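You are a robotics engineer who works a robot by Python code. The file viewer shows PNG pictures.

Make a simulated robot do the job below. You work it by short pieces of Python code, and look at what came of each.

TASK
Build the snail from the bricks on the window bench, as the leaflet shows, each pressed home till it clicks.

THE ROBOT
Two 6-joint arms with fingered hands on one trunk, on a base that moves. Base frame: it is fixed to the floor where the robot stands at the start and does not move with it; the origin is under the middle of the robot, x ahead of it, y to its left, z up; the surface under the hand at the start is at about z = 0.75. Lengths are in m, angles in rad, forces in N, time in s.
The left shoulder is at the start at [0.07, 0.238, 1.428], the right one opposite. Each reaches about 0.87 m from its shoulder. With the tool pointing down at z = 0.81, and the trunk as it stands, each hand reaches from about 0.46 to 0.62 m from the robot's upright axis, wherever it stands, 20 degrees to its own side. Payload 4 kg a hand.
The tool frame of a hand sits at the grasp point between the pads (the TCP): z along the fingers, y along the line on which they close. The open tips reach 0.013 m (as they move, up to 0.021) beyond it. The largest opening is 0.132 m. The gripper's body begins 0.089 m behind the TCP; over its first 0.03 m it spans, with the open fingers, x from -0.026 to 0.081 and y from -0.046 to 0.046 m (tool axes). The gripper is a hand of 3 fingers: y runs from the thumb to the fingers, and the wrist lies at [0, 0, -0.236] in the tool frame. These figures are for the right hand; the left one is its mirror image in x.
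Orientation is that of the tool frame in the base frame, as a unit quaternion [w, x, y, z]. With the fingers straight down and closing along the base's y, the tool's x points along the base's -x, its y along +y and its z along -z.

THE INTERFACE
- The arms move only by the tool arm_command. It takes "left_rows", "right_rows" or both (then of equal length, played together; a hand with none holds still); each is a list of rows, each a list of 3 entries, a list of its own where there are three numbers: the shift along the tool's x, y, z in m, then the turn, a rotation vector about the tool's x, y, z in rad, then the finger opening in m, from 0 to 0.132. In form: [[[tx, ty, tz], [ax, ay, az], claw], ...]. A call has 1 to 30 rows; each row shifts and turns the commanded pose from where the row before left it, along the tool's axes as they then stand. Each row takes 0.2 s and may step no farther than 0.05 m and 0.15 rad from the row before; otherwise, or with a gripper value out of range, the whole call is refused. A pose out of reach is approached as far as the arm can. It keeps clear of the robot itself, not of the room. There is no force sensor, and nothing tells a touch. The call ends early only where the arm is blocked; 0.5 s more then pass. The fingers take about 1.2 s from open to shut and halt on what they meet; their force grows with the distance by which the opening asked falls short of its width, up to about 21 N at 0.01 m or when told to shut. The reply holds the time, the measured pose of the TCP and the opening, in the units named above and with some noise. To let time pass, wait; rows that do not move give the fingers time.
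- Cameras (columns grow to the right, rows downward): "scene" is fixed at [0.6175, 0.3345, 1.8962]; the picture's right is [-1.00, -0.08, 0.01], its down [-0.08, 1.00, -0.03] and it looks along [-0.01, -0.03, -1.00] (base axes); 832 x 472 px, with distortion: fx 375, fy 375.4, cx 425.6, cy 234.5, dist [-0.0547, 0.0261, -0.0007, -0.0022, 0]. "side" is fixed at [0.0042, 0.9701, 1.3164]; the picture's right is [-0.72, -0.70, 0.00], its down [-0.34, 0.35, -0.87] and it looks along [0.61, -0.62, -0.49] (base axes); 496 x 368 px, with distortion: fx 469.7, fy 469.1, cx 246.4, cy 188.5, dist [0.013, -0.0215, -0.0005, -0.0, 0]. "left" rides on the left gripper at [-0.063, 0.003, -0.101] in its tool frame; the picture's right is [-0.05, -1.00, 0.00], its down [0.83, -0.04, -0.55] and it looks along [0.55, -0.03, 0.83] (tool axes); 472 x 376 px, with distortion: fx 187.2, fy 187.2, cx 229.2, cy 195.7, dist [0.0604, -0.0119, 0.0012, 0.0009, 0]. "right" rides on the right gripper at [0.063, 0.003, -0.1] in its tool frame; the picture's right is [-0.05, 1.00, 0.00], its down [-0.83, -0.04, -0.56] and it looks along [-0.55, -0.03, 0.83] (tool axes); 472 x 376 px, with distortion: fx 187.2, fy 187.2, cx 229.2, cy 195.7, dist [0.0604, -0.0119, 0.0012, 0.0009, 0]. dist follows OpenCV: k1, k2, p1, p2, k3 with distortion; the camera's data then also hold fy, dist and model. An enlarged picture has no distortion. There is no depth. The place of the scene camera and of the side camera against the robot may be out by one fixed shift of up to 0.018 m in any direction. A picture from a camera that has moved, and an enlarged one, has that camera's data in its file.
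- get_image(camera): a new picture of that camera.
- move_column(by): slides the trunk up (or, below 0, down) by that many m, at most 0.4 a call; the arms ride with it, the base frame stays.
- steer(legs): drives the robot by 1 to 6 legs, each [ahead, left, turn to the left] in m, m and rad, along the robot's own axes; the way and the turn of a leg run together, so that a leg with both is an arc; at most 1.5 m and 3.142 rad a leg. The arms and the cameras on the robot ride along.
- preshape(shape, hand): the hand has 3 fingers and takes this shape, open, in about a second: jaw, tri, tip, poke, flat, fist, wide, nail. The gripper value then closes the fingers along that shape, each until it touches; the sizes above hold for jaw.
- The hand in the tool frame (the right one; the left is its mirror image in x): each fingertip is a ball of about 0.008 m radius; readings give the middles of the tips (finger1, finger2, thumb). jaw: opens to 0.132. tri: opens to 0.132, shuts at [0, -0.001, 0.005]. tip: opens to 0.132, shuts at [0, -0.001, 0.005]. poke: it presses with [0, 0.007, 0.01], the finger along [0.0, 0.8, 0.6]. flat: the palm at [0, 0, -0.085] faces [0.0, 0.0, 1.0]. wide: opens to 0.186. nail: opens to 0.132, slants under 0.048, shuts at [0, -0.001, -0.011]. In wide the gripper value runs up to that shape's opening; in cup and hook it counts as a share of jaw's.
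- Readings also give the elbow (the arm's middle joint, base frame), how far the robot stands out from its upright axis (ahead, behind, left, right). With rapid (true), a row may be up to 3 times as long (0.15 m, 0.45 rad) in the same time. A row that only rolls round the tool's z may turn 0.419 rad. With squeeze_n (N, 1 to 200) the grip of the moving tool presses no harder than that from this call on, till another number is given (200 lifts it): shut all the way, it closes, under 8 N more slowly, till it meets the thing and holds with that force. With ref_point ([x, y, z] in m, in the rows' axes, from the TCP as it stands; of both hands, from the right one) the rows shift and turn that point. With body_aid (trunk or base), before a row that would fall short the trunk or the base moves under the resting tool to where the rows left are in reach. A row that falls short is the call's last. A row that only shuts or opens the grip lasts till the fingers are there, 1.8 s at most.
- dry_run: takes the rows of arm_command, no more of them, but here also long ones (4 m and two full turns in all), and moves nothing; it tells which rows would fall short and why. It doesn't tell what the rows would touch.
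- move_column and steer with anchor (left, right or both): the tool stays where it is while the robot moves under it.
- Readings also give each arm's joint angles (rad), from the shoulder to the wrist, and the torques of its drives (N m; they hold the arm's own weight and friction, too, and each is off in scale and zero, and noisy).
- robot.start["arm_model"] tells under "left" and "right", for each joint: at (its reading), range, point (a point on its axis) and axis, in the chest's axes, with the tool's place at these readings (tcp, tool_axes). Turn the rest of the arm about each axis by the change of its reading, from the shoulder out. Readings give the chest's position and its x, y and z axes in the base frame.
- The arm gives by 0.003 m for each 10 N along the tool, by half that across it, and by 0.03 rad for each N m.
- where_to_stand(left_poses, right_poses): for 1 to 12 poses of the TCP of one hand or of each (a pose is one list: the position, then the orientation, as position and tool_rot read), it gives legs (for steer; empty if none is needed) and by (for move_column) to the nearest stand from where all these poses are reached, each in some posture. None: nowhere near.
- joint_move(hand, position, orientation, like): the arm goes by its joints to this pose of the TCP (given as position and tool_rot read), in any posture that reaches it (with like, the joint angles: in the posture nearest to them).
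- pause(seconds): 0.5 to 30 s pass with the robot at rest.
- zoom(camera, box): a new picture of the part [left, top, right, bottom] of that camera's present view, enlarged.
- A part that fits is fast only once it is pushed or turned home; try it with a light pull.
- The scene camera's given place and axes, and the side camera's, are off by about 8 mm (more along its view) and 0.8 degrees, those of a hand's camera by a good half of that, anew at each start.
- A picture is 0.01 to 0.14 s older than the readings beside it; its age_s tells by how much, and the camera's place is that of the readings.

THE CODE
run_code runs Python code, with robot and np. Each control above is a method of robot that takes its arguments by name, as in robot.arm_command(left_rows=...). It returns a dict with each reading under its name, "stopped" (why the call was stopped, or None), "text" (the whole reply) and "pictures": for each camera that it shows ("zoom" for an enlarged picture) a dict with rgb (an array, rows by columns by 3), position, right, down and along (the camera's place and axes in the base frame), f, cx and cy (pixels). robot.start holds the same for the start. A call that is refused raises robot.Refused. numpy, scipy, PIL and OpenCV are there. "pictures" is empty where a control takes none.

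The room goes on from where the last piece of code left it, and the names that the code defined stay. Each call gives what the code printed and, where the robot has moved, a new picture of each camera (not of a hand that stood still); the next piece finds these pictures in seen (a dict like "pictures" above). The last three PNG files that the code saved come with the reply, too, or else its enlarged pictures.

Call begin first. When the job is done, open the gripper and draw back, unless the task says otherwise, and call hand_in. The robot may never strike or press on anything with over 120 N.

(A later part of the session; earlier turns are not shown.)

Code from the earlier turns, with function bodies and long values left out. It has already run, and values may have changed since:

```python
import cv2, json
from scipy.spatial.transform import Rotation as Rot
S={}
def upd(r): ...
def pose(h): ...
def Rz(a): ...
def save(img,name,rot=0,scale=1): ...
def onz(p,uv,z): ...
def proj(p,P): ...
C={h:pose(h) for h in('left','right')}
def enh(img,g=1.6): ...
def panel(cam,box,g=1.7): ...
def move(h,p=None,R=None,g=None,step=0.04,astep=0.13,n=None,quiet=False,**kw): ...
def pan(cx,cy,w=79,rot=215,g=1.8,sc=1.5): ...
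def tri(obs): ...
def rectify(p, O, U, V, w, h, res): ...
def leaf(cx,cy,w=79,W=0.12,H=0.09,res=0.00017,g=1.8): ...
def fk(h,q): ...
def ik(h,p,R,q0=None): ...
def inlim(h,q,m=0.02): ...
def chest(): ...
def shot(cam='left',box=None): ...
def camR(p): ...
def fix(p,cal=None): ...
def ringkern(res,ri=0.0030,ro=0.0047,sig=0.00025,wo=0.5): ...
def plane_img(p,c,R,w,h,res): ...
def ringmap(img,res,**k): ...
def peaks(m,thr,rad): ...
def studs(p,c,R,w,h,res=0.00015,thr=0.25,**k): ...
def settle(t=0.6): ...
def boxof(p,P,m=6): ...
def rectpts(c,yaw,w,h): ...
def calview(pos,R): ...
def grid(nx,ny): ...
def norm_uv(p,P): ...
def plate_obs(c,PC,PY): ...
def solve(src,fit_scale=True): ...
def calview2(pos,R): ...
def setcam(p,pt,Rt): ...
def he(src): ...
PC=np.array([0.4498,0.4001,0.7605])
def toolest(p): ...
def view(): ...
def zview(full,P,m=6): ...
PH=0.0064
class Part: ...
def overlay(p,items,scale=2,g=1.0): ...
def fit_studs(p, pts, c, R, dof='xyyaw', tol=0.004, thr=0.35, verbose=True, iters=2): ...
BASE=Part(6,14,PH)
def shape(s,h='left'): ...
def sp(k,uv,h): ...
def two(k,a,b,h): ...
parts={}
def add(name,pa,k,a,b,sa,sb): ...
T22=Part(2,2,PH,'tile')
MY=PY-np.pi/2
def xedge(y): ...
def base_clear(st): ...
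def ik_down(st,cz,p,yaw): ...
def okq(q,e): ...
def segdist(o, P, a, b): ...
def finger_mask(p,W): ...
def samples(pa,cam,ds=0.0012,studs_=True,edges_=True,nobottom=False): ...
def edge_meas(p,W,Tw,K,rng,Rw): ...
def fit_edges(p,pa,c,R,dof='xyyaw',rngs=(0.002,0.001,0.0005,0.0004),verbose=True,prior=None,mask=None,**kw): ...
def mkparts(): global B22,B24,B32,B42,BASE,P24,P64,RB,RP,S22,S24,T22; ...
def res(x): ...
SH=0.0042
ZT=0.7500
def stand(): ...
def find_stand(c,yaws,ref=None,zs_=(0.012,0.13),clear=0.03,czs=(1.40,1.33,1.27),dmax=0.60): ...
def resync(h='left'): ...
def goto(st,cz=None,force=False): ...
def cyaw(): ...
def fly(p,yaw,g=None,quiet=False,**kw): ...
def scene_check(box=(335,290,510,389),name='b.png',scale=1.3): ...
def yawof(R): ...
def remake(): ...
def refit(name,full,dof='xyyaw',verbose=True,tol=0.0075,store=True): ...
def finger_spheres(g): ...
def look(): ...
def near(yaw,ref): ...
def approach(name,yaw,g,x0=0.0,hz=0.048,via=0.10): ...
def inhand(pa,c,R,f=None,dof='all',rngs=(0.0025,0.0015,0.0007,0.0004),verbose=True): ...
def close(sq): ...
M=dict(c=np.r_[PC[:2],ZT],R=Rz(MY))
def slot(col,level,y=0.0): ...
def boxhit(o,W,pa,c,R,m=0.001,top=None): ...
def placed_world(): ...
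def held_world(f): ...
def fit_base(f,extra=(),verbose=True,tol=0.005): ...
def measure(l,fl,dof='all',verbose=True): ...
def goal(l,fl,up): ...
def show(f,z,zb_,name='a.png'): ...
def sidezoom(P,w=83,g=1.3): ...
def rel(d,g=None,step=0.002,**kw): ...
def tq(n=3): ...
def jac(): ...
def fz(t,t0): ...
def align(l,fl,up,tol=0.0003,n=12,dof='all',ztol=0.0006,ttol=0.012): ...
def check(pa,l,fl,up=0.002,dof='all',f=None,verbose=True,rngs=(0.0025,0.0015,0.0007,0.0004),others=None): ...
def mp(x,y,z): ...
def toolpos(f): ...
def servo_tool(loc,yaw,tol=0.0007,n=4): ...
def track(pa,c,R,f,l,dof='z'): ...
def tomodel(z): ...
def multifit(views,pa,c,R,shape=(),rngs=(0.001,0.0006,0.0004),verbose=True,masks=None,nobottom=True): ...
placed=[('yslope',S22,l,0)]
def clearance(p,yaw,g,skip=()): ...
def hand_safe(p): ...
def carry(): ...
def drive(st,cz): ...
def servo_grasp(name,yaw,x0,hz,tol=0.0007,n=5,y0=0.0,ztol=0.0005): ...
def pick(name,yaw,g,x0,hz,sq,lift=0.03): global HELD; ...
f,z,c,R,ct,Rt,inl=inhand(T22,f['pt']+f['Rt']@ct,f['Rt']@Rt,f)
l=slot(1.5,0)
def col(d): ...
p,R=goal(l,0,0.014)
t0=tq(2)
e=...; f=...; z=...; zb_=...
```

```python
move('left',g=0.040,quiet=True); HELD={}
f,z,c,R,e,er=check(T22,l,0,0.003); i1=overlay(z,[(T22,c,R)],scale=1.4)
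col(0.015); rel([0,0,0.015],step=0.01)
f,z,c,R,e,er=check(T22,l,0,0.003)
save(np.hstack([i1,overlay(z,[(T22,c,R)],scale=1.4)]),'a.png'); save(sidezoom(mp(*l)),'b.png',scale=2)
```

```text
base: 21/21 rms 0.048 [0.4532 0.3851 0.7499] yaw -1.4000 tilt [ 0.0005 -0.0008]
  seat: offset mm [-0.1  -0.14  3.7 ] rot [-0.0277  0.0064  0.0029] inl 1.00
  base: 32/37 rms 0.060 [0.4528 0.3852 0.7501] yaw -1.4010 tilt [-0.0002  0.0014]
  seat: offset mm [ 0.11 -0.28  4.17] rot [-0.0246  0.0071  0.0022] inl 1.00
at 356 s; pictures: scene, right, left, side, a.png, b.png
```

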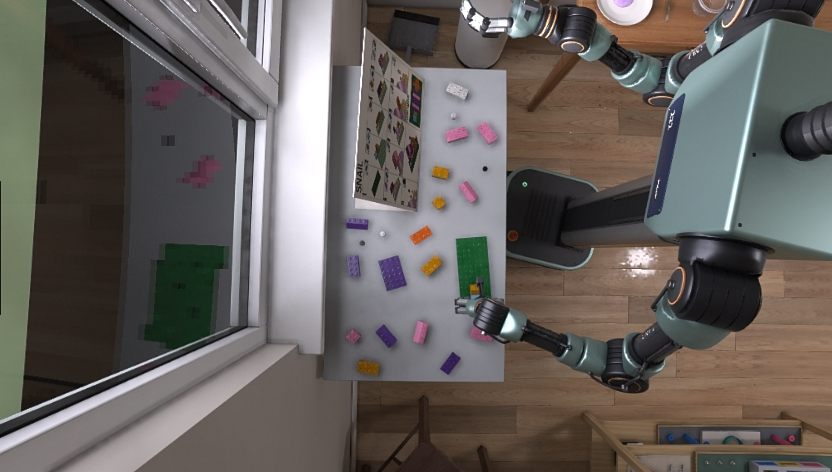

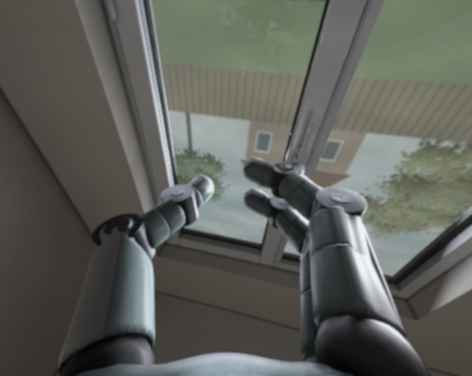

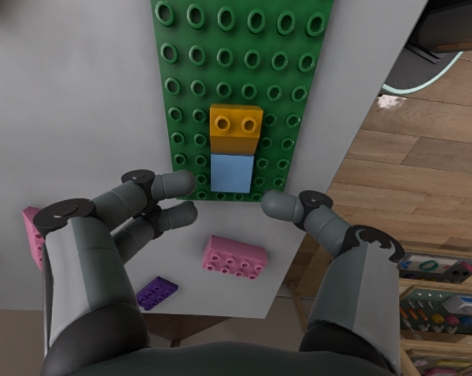

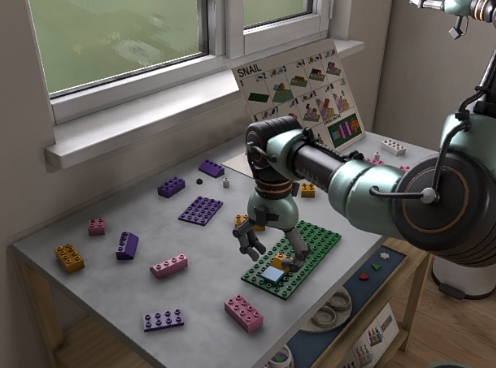

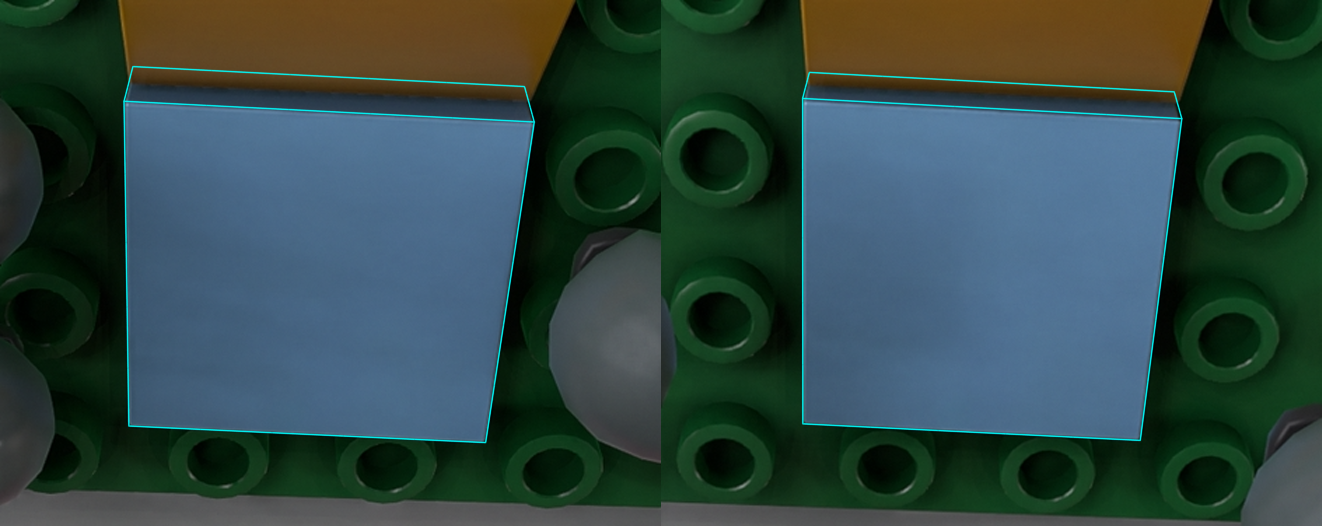

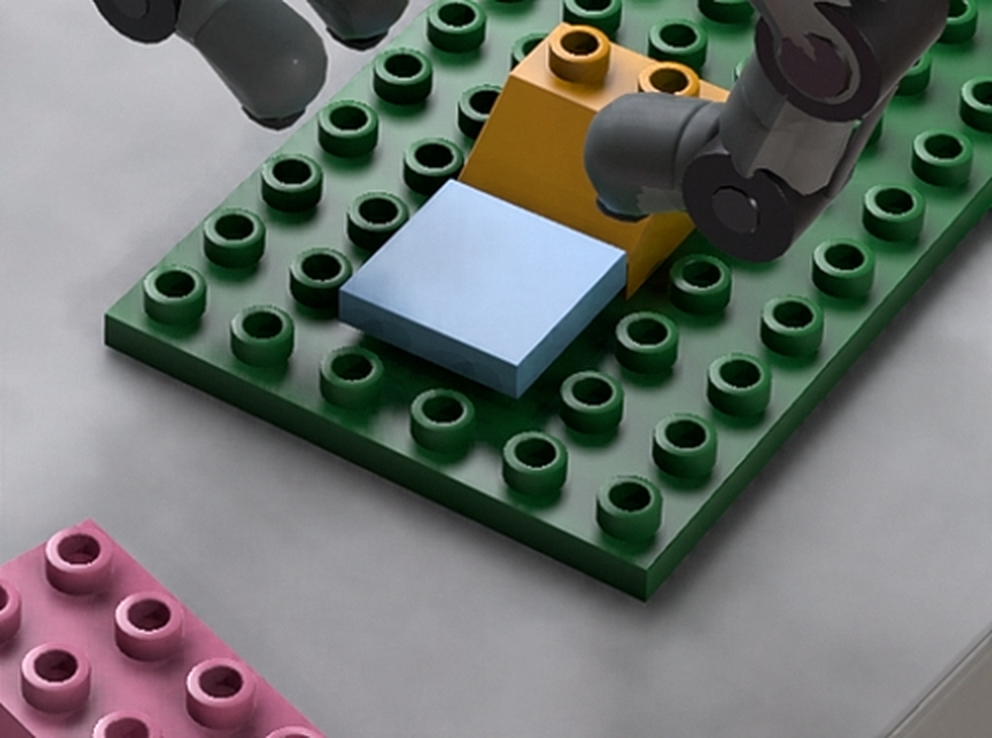

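```python
rel([0,0,0.015],step=0.01); shape('jaw')
fly(mp(l[0]+0.001,0,0.055),MY+np.pi/2,g=0.0,quiet=True,squeeze_n=200); settle(1.2); print(S['left_fingertips'])
f=servo_tool(l+[0.001,0,PH+0.004+0.0135+0.003],MY+np.pi/2); print((toolpos(f)-l)*1000)
def press_steps(l,steps,fmax=25,usecol=True):
    t0=tq(2); tot=0
    for d in steps:
        r=col(-d) if usecol else rel([0,0,-d]); tot+=d; f=look(); fit_base(f,verbose=False); F=fz(tq(2),t0)
        print('  down %.0f'%(tot*1000),'tool',np.round((toolpos(f)-l)*1000,1),'F~%.1f'%F,'base',np.round(M['c'][:2]*1000,1),r['stopped'])
        if r['stopped'] or F>fmax: break
    return tot
tot=press_steps(l,[0.004,0.003,0.003,0.003,0.003,0.003,0.003])
save(sidezoom(mp(*l)),'b.png',scale=2)
```

```text
[[-0.012, 0.0084, 0.0061], [0.0116, 0.0084, 0.0057], [-0.0002, -0.0165, 0.0046]]
[ 1.3679  0.0337 26.4742]
  down 4 tool [ 0.9 -0.2 22.6] F~0.9 base [452.7 384.7] None
  down 7 tool [ 0.8 -0.2 22.1] F~4.0 base [452.8 384.7] None
  down 10 tool [ 0.9 -0.2 20.9] F~7.1 base [453.4 384.1] None
  down 13 tool [ 1.1 -0.1 20.2] F~9.6 base [452.8 385.1] None
  down 16 tool [ 0.8 -0.1 18.9] F~11.6 base [452.8 384.1] None
  down 19 tool [ 0.9 -0.1 18.8] F~16.3 base [453. 384.] None
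  down 22 tool [ 1.2 -0.  18.5] F~21.5 base [453.4 384.9] None
at 382 s; pictures: scene, right, left, side, b.png
```

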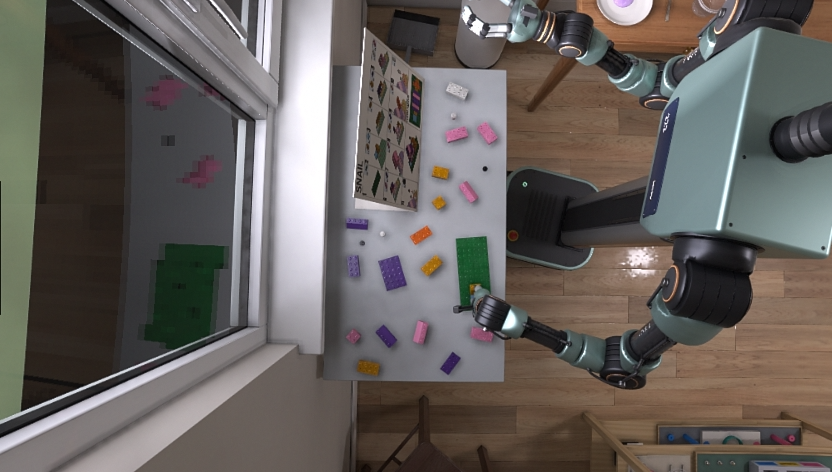

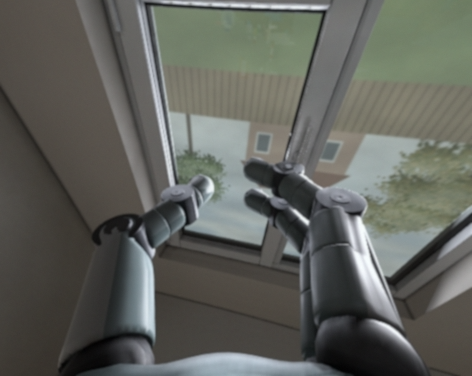

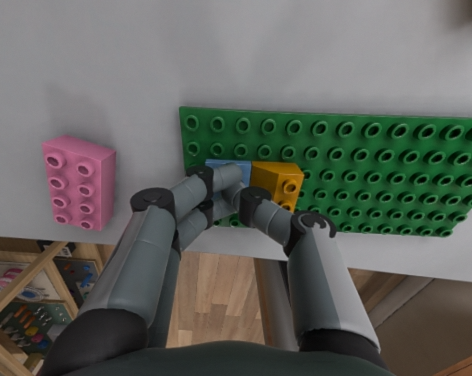

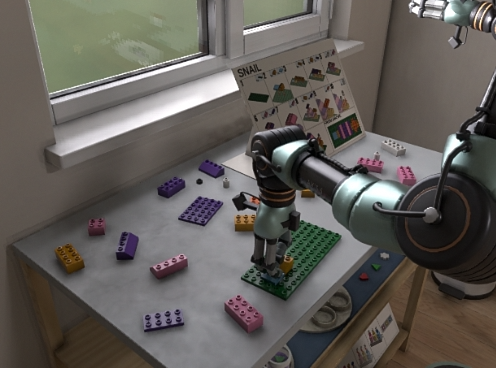

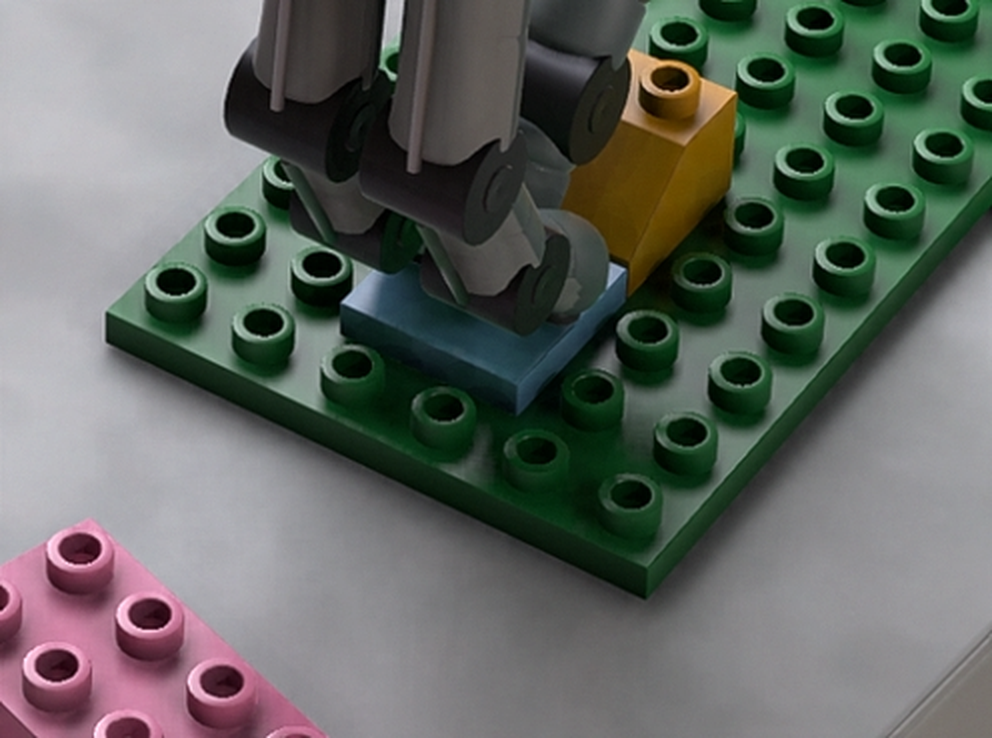

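```python
col(tot); rel([0,0,0.02],step=0.01)
def seatcheck(pa,l,fl,yaws=(0,),h=0.03,name='a.png',off=0.0,g=0.09):
    mv=[];ims=[]
    for dy in yaws:
        d=Rz(dy)@[off,0,0]
        fly(mp(l[0]+d[0],l[1]+d[1],l[2]+pa.h+h),MY+dy,g=g,quiet=True)
        if len(mv)==0: settle(0.7)
        f,z,c,R,e,er=check(pa,l,fl,0.0,verbose=False,dof='ztilt'); mv.append(tomodel(z)); ims.append(overlay(mv[-1],[(pa,l,Rz(np.pi*fl))],scale=1.4))
    if len(mv)>1:
        c,R,sh,m=multifit(mv,pa,l,Rz(np.pi*fl)); print('  multi',np.round((c-l)*1000,2),np.round(Rot.from_matrix(R@Rz(np.pi*fl).T).as_rotvec(),4),'%.3f'%m)
    save(np.hstack(ims),name); return mv
mv=seatcheck(T22,l,0,(np.pi/2,-np.pi/2),h=0.04,off=0.015)
placed.append(('tile',T22,l,0)); parts.pop('tile')
save(sidezoom(mp(*l)),'b.png',scale=2)
```

```text
Traceback (most recent call last):
  File "code59", line 13, in <module>
    mv=seatcheck(T22,l,0,(np.pi/2,-np.pi/2),h=0.04,off=0.015)
  File "code59", line 9, in seatcheck
    f,z,c,R,e,er=check(pa,l,fl,0.0,verbose=False,dof='ztilt'); mv.append(tomodel(z)); ims.append(overlay(mv[-1],[(pa,l,Rz(np.pi*fl))],scale=1.4))
                 ~~~~~^^^^^^^^^^^^^^^^^^^^^^^^^^^^^^^^^^^^^^^
  File "code40", line 4, in check
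    zb_=fit_base(f,[(pa,c,Rg)],verbose=verbose)
  File "code36", line 23, in fit_base
    c,R,n,rms=fit_studs(z,BASE.studs[ok],o[0],o[1],'all',tol=0.0012,verbose=False,thr=0.4,iters=2)
                                         ~^^^
TypeError: 'NoneType' object is not subscriptable
at 387 s; pictures: scene, right, left, side, 949_zoom.png
```

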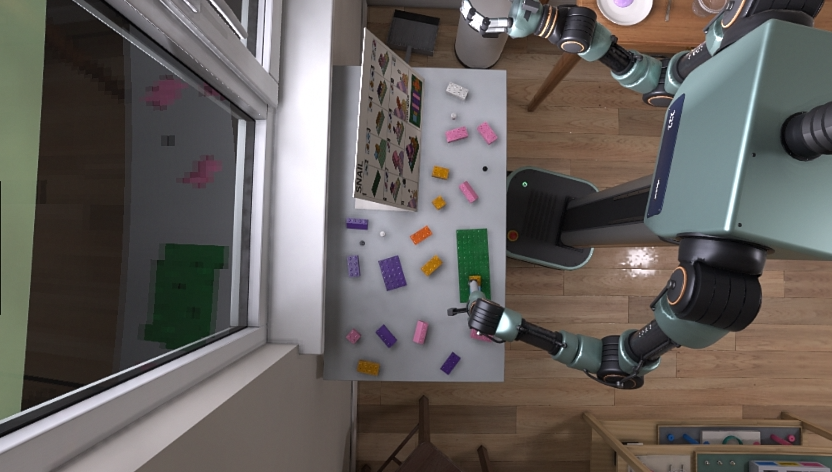

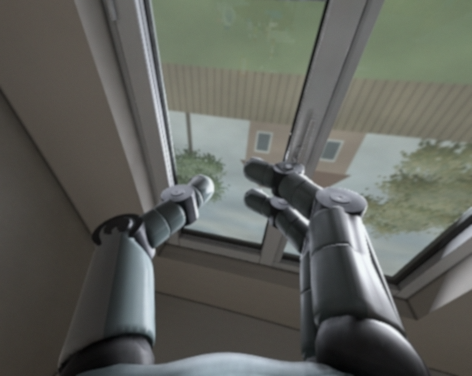

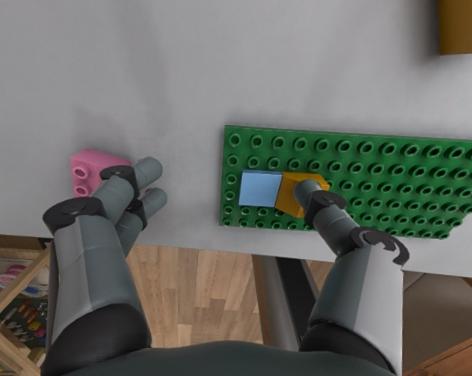

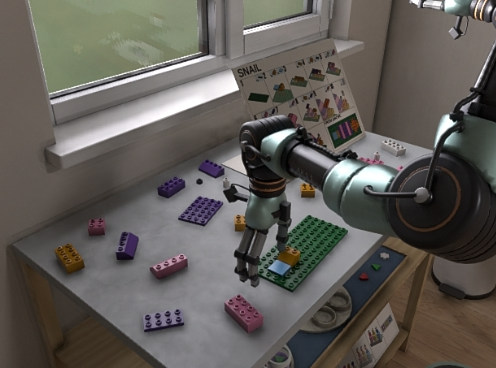

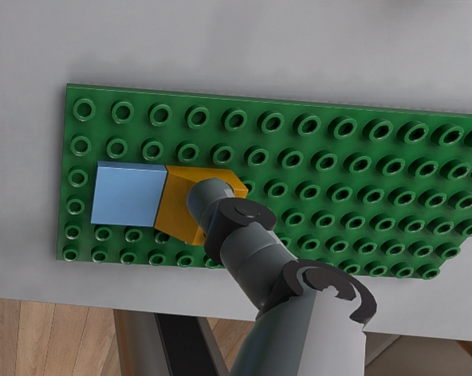

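```python
print(pose('left')[0],S['chest position'],S['left_fingertips'])
rel([0,0,0.04],step=0.012)
def relocate(f,verbose=True):
    # plate pose from its green outline, no guess needed
    img,O=plane_img(f,np.r_[M['c'][:2],ZT+PH],np.eye(3),0.4,0.4,0.0005)
    hsv=cv2.cvtColor(img,cv2.COLOR_RGB2HSV); m=((hsv[...,0]>55)&(hsv[...,0]<85)&(hsv[...,1]>110)&(hsv[...,2]>25)).astype(np.uint8)
    m=cv2.morphologyEx(m,cv2.MORPH_OPEN,np.ones((3,3))); m=cv2.morphologyEx(m,cv2.MORPH_CLOSE,np.ones((9,9)))
    n,lab,st,_=cv2.connectedComponentsWithStats(m); k=1+st[1:,4].argmax(); pts=np.argwhere(lab==k)[:,::-1].astype(np.float32)
    (cx,cy),(w,h),a=cv2.minAreaRect(pts); a=np.radians(a)+(0 if w>h else np.pi/2); a+=np.pi*np.round((MY-a)/np.pi)
    c=np.r_[O[:2]+np.array([cx,cy])*0.0005,ZT]
    if verbose: print('  outline',c,'yaw %.3f'%a,'size',max(w,h)*0.5,min(w,h)*0.5)
    return c,a,max(w,h)*0.0005,min(w,h)*0.0005
fly([0.47,0.37,0.86],MY,quiet=True); f=look()
c,a,w,h=relocate(f); M['c']=c; M['R']=Rz(a)
placed.append(('tile',T22,l,0)); parts.pop('tile')
fit_base(f); save(overlay(f,[(BASE,M['c'],M['R'])],scale=2),'a.png'); print('moved from start mm',(M['c']-PC)[:2]*1000)
```

```text
[0.4531 0.4671 0.7887] [0.059, 0.1285, 1.3337] [[-0.0117, 0.0517, 0.0047], [0.0115, 0.0514, 0.0053], [-0.0008, -0.0537, 0.0039]]
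  outline [0.4557 0.3605 0.75  ] yaw -1.424 size 219.69476318359375 94.43228912353516
  base: 68/68 rms 0.059 [0.4559 0.3596 0.7499] yaw -1.4227 tilt [-0.0017  0.0019]
moved from start mm [  6.0709 -40.4775]
at 391 s; pictures: scene, left, side, a.png
```

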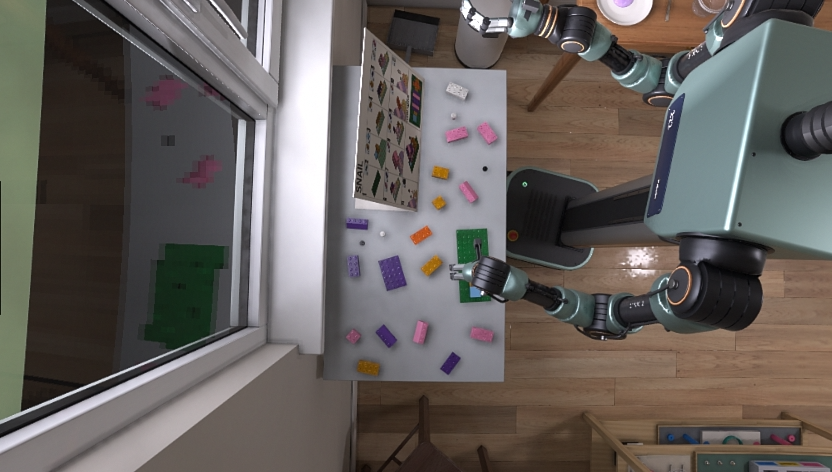

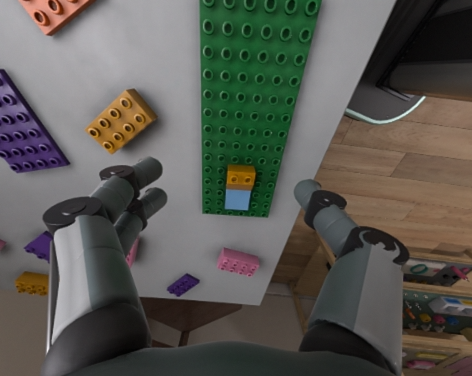

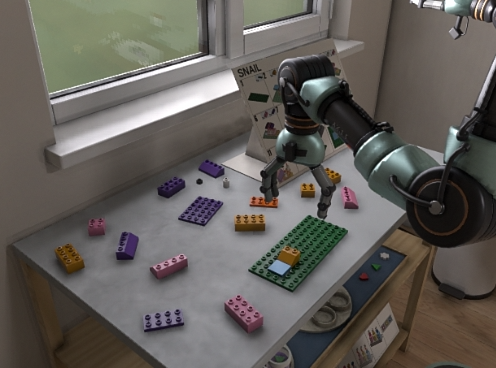

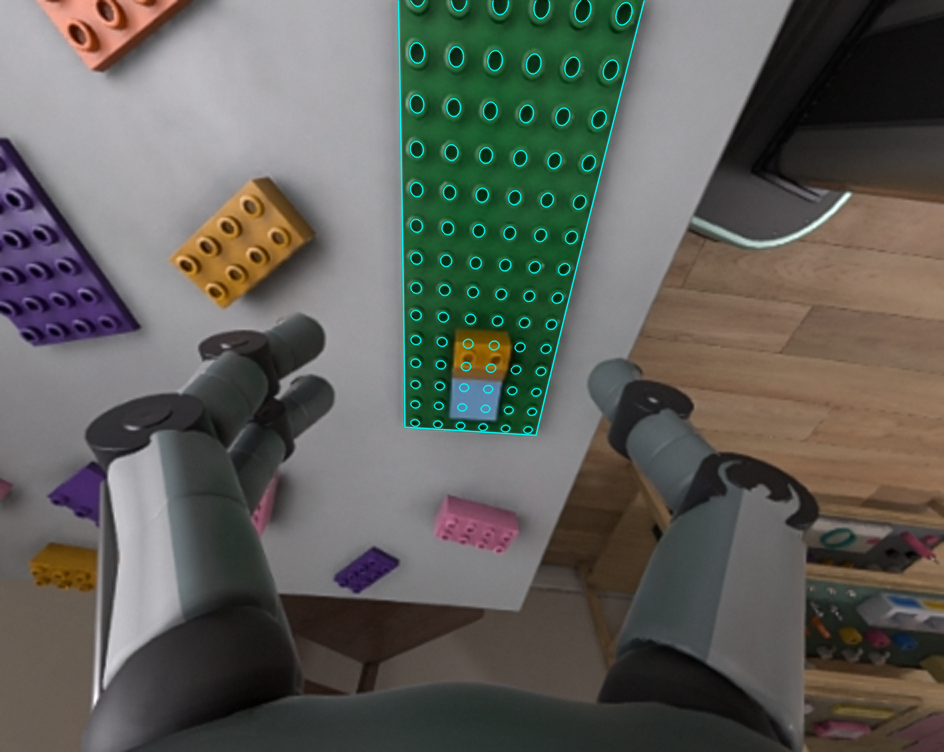

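```python
ls=slot(3.5,0); my=yawof(M['R'])
fly(mp(ls[0]+0.003,0,0.06),my,g=0.046,quiet=True); settle(0.8)
f=servo_tool(ls+[0.003,0,0.040],my,tol=0.0015)
f=servo_tool(ls+[0.003,0,0.0198],my); print((toolpos(f)-ls)*1000)
close(8); f=look(); fit_base(f)
tp=toolpos(f); goalc=np.r_[PC[:2]+[0.003,-0.003],M['c'][2]]
move('left',goalc+Rz(MY)@tp,Rz(MY-my)@C['left'][1],step=0.005)
M['c']=goalc; M['R']=Rz(MY); f=look(); fit_base(f)
move('left',g=0.044,quiet=True); rel([0,0,0.04],step=0.012); f=look(); fit_base(f)
mv=seatcheck(T22,l,0,(np.pi/2,-np.pi/2),h=0.045,off=0.015)
fly([0.47,0.42,0.85],MY,quiet=True); save(sidezoom(mp(*l)),'b.png',scale=2)
```

```text
[ 3.3405  0.0543 19.739 ]
  grip 0.0275 [[-0.0118, 0.0223, 0.0051], [0.0122, 0.0225, 0.0046], [0.0003, -0.0218, 0.0039]]
  base: 38/38 rms 0.047 [0.4561 0.3598 0.7503] yaw -1.4207 tilt [-0.0023  0.0046]
left at [0.4457 0.4412 0.7768] err mm [0.4 0.1 0.6] rot err [-0.002  0.003 -0.007] grip 0.0274 t 401.0
  base: 38/38 rms 0.047 [0.4522 0.397  0.7507] yaw -1.4058 tilt [-0.0044  0.0094]
  base: 43/43 rms 0.049 [0.4531 0.3972 0.7491] yaw -1.4056 tilt [-0.0038  0.0008]
  seat: offset mm [-0.    0.    0.52] rot [0.0075 0.0049 0.    ] inl 0.97
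  seat: offset mm [0.   0.   0.19] rot [-0.0094 -0.0495  0.0001] inl 0.76
  multi [-0.04 -0.06  0.5 ] [-0.0001  0.0035 -0.0012] 0.077
at 418 s; pictures: scene, left, side, a.png, b.png
```

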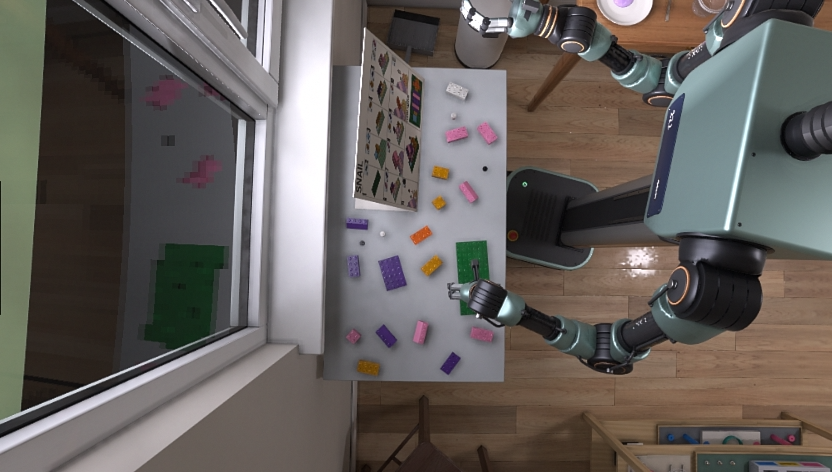

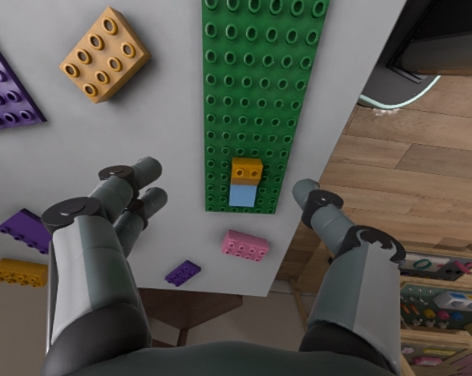

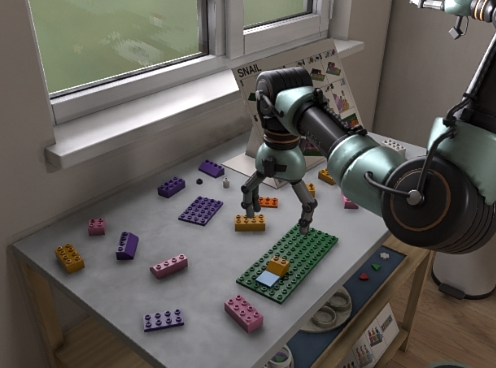

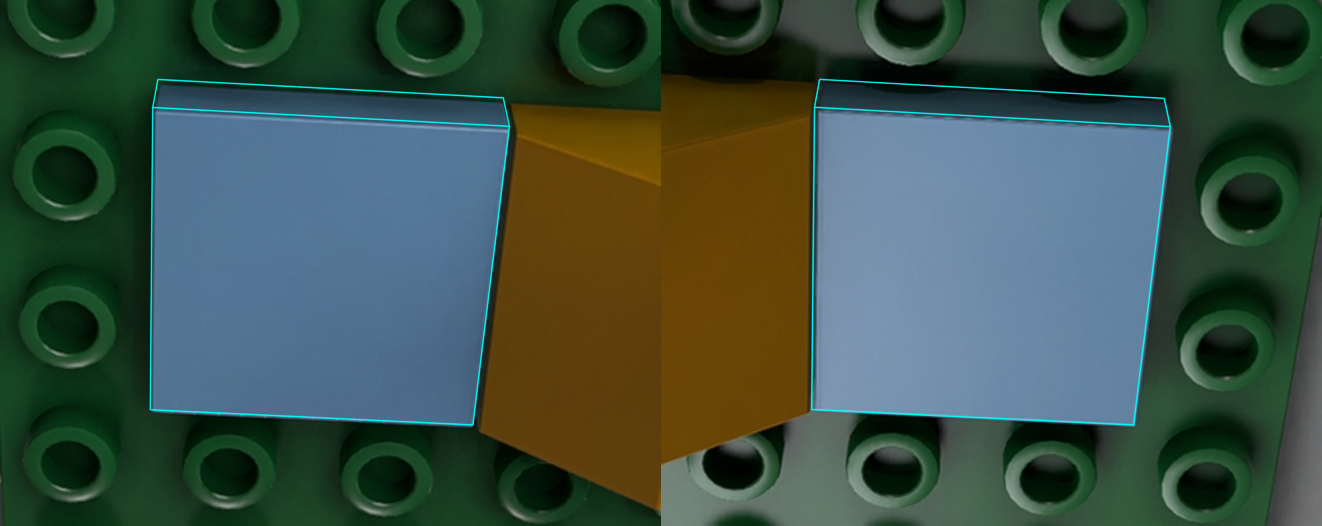

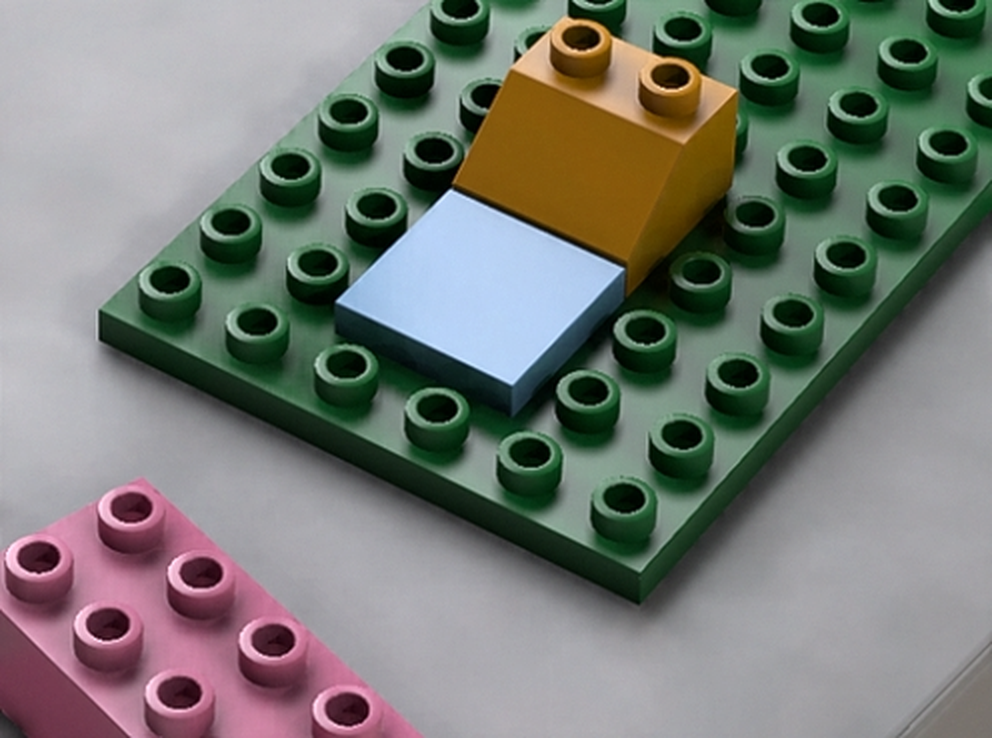

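```python
def press_steps(l,steps,fmax=25,usecol=True,back=True):
    t0=tq(2); tot=0; hist=[]
    for d in steps:
        r=col(-d) if usecol else rel([0,0,-d]); tot+=d; f=look(); fit_base(f,verbose=False); F=fz(tq(2),t0)
        tp=(toolpos(f)-l)*1000; hist.append((tot,tp[2],F))
        print('  down %.0f'%(tot*1000),'tool',np.round(tp,1),'F~%.1f'%F,'tipz',[round(t[2]*1000,1) for t in S['left_fingertips']],r['stopped'] or '')
        if r['stopped'] or F>fmax: break
    if back:
        (col(tot) if usecol else rel([0,0,tot],step=0.005)); f=look(); fit_base(f,verbose=False)
    return tot
fly(mp(l[0]+0.001,0,0.07),MY+np.pi/2,g=0.0,quiet=True,squeeze_n=200); settle(1.5)
f=servo_tool(l+[0.001,0,0.04],MY+np.pi/2,tol=0.002)
f=servo_tool(l+[0.001,0,PH+0.0135+0.003],MY+np.pi/2); print((toolpos(f)-l)*1000)
press_steps(l,[0.006,0.006,0.005,0.004,0.004,0.003,0.003],fmax=36)
rel([0,0,0.035],step=0.012); look()
mv=seatcheck(T22,l,0,(np.pi/2,-np.pi/2),h=0.048,off=0.015)
```

```text
[ 1.4461  0.5304 22.763 ]
  down 6 tool [ 1.7  0.5 19.4] F~4.5 tipz [3.9, 4.4, 2.5] 
  down 12 tool [ 1.5  0.5 19.1] F~11.8 tipz [3.0, 3.0, 2.5] 
  down 17 tool [ 1.8  0.6 18.8] F~19.8 tipz [3.0, 3.0, 0.7] 
  down 21 tool [ 2.2  0.7 18.4] F~26.6 tipz [3.0, 3.0, 0.7] 
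  down 25 tool [ 2.4  0.7 18.2] F~33.3 tipz [3.0, 1.6, 0.7] 
  down 28 tool [ 2.7  0.7 17.9] F~37.9 tipz [2.1, 1.6, 0.7] 
  seat: offset mm [-0.    0.    0.62] rot [0.0081 0.0052 0.    ] inl 0.98
  seat: offset mm [0.   0.   0.29] rot [-0.0078 -0.0375  0.0001] inl 0.83
  multi [-0.03 -0.07  0.57] [ 0.0001  0.0022 -0.0011] 0.067
at 453 s; pictures: scene, left, side, a.png
```

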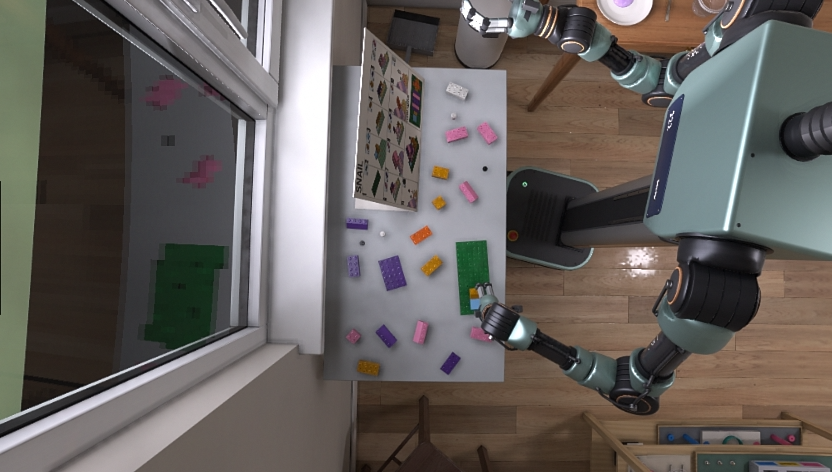

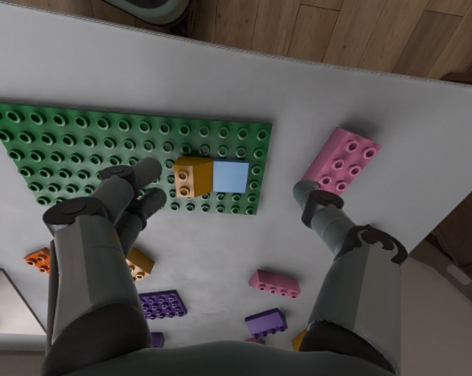

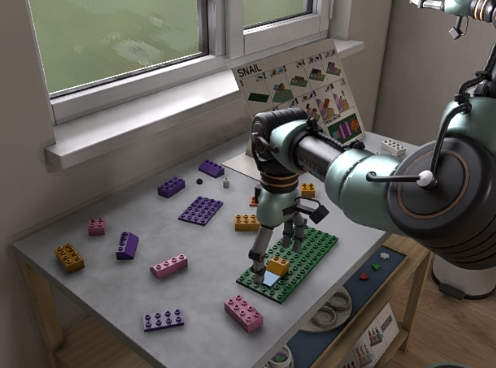

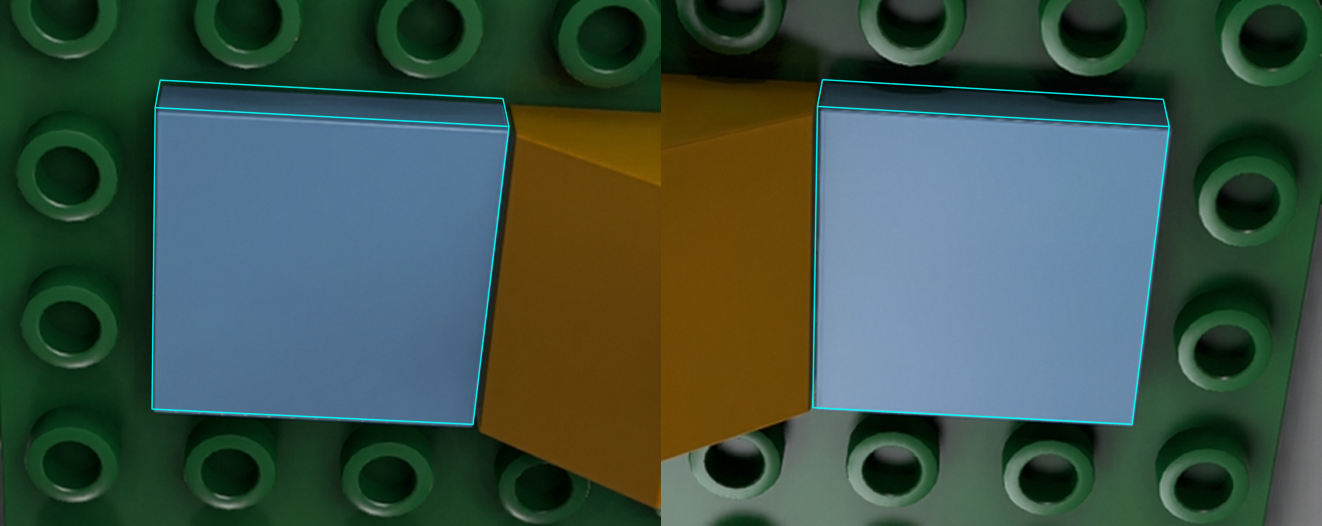

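```python
def lift_to(z):
    p=C['left'][0]
    if p[2]<z: rel([0,0,z-p[2]],step=0.02)
lift_to(0.84)
v=parts['y24']; pick('y24',v['yaw']-np.pi,0.048,0.0,0.020,15)
def mtop(): return max([PH+SH]+[l_[2]+pa.h+SH for n,pa,l_,fl in placed])
def bring(l,fl,side=(0,0),up=0.0075):
    pa=HELD['pa']; ztop=max(mtop(),l[2]+SH)
    hz=ZT+ztop+0.018+max(HELD['ct'][2],0.016)
    lift_to(hz); so=np.r_[side,0]
    p,R=goal(l+so,fl,ztop-l[2]+0.018); my=yawof(M['R'])
    fly([p[0],p[1],max(p[2],C['left'][0][2])],my,quiet=True,step=0.03,astep=0.12)
    move('left',p,R,quiet=True,step=0.015)
    measure(l,fl)
    p,R=goal(l+so,fl,ztop-l[2]+0.005) ; 
    if np.abs(so).max()>0: move('left',p,R,quiet=True,step=0.008); measure(l,fl,verbose=False)
    p,R=goal(l+so,fl,up+0.001); move('left',p,R,quiet=True,step=0.006)
    return align(l,fl,up,tol=0.00025,ztol=0.001,ttol=0.012,n=14)
l=slot(6.5,0)
f,z,zb_,e,er=bring(l,0,side=(0.0025,0))
show(f,z,zb_)
```

```text
y24 inl 0.84 [0.5847 0.3726 0.75  ] yaw 0.8209 shift mm [ 1.1  2.3 -0.2] dyaw 0.028
  y24 inl 0.85 [0.5847 0.3724 0.75  ] yaw 0.8194 shift mm [-0.  -0.2  0. ] dyaw -0.002
  clearance [(31.6, 'orange'), (46.6, 'base')]
  grasp err [ 1.1   1.27 -3.07] dyaw -0.002 inl 0.72 z 0.7490
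  grasp err [-0.   -0.92 -1.18] dyaw -0.001 inl 0.91 z 0.7502
  grasp err [-0.23  0.64 -0.02] dyaw -0.001 inl 0.90 z 0.7493
  grip 0.0279 [[-0.0123, 0.0221, 0.0049], [0.012, 0.021, 0.0052], [0.0003, -0.0219, 0.0037]]
  in hand: inl 0.94 c(tool mm) [ 0.13 -0.67 19.38] tilt(world) [0.0213 0.0208] yaw-hand 3.1416 z 0.7500
  in hand: inl 0.97 c(tool mm) [ 0.21 -0.71 19.49] tilt(world) [0.0237 0.0221] yaw-hand 3.1414 z 0.7790
  grip 0.0279
  base: 32/32 rms 0.074 [0.4529 0.3965 0.7495] yaw -1.4054 tilt [0.003  0.0004]
  part vs slot mm [ 0.16 -1.33 42.77] rot [-0.0258  0.0022 -0.0023] inl 0.97 in tool [-0.01 -0.36 19.21]
  part vs slot mm [ 3.47 -1.11 28.6 ] rot [-0.0066 -0.0012 -0.0019] inl 0.97 in tool [-0.01 -0.41 19.19]
  base: 38/38 rms 0.106 [0.4522 0.3968 0.7495] yaw -1.4076 tilt [0.0025 0.0024]
  part vs slot mm [1.2  0.29 8.87] rot [ 0.0034 -0.0004 -0.002 ] inl 0.94 in tool [-0.05 -0.44 19.17]
  part vs slot mm [-0.09  0.25  7.59] rot [ 0.0023  0.0008 -0.0021] inl 0.91 in tool [-0.11 -0.42 19.11]
at 477 s; pictures: scene, left, side, a.png
```

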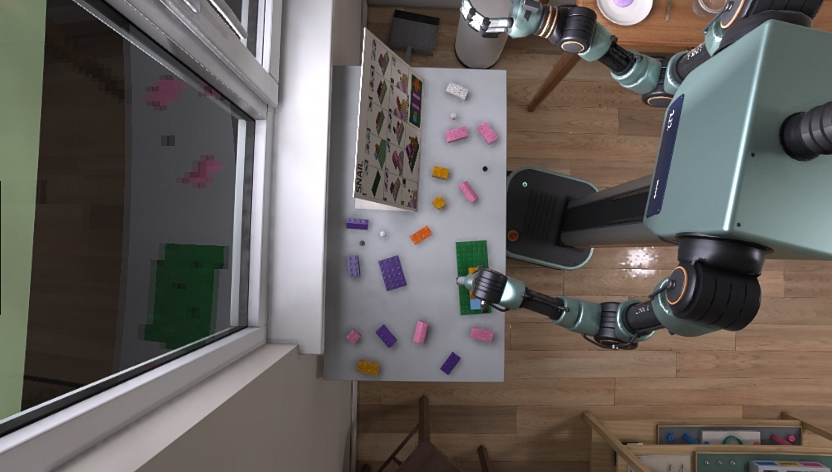

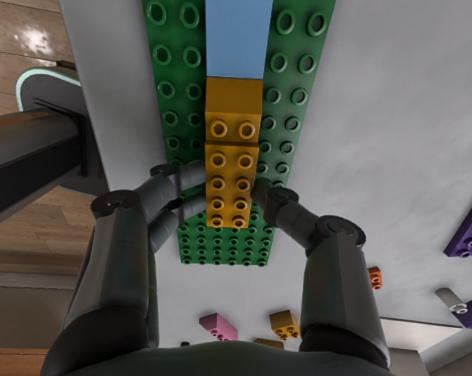

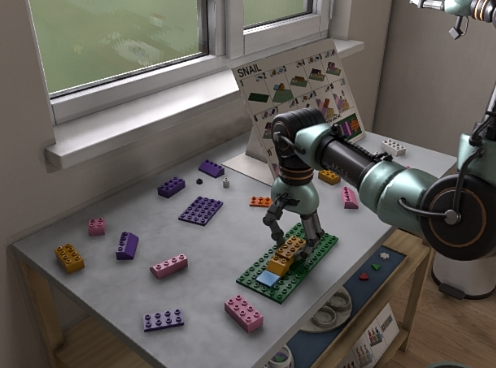

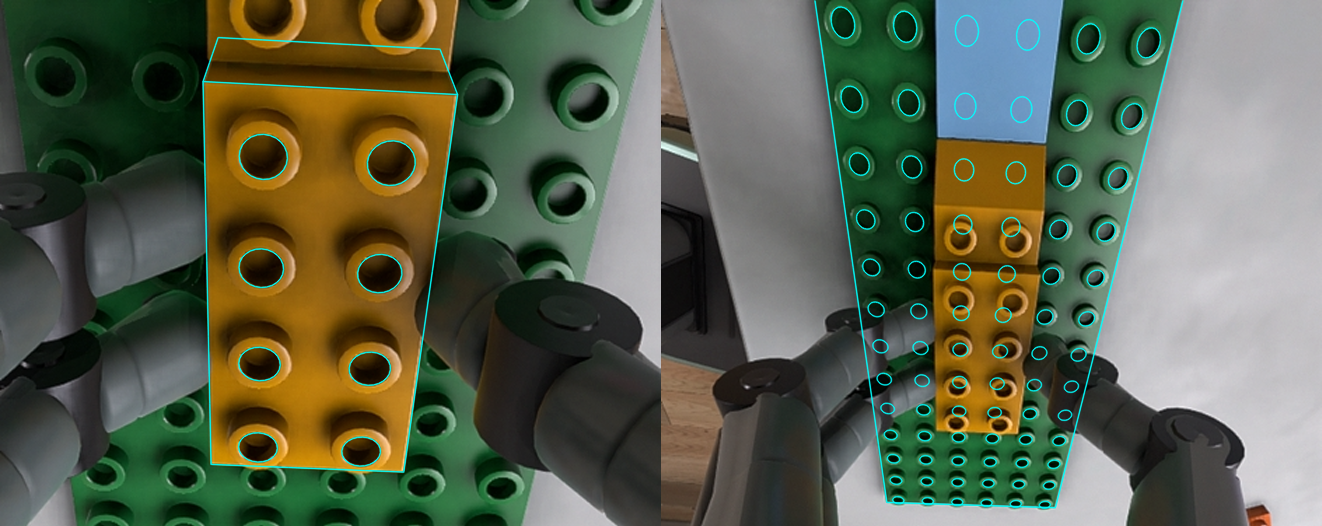

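```python
def insert(l,fl,e,steps=(0.003,0.003),first=0.0035,fmax=12,done=0.001):
    t0=tq(2); tot=0
    for d in (e[2]-first,)+tuple(steps):
        col(-d); tot+=d; f,z,zb_,e,er=measure(l,fl,verbose=False); F=fz(tq(2),t0); print('     F~%.1f'%F,'grip',S['left_grip_width'])
        if F>fmax or e[2]<done: break
    return f,z,zb_,e,er,tot,F
f,z,zb_,e,er,tot,F=insert(l,0,e,steps=(0.003,0.003,0.003,0.003),fmax=14)
show(f,z,zb_); save(sidezoom(mp(*l)),'b.png',scale=1.6)
```

```text
part vs slot mm [0.08 0.02 3.83] rot [ 0.0027 -0.0016 -0.0002] inl 0.89 in tool [-0.05 -0.47 19.13]
     F~0.5 grip 0.0271
  part vs slot mm [ 0.11 -0.03  3.52] rot [ 0.0015  0.0003 -0.0002] inl 0.89 in tool [-0.17 -0.41 18.58]
     F~3.6 grip 0.0272
  part vs slot mm [ 0.09 -0.02  3.43] rot [-0.0013  0.0009 -0.0002] inl 0.87 in tool [-0.25 -0.38 18.12]
     F~6.9 grip 0.0274
  part vs slot mm [-0.01 -0.01  3.37] rot [-0.0001  0.0045 -0.0001] inl 0.90 in tool [-0.42 -0.37 17.49]
     F~10.3 grip 0.0276
  part vs slot mm [0.04 0.07 3.06] rot [ 0.0065  0.0071 -0.0003] inl 0.89 in tool [-0.63 -0.22 15.58]
     F~12.0 grip 0.0282
at 489 s; pictures: scene, right, left, side, a.png, b.png
```

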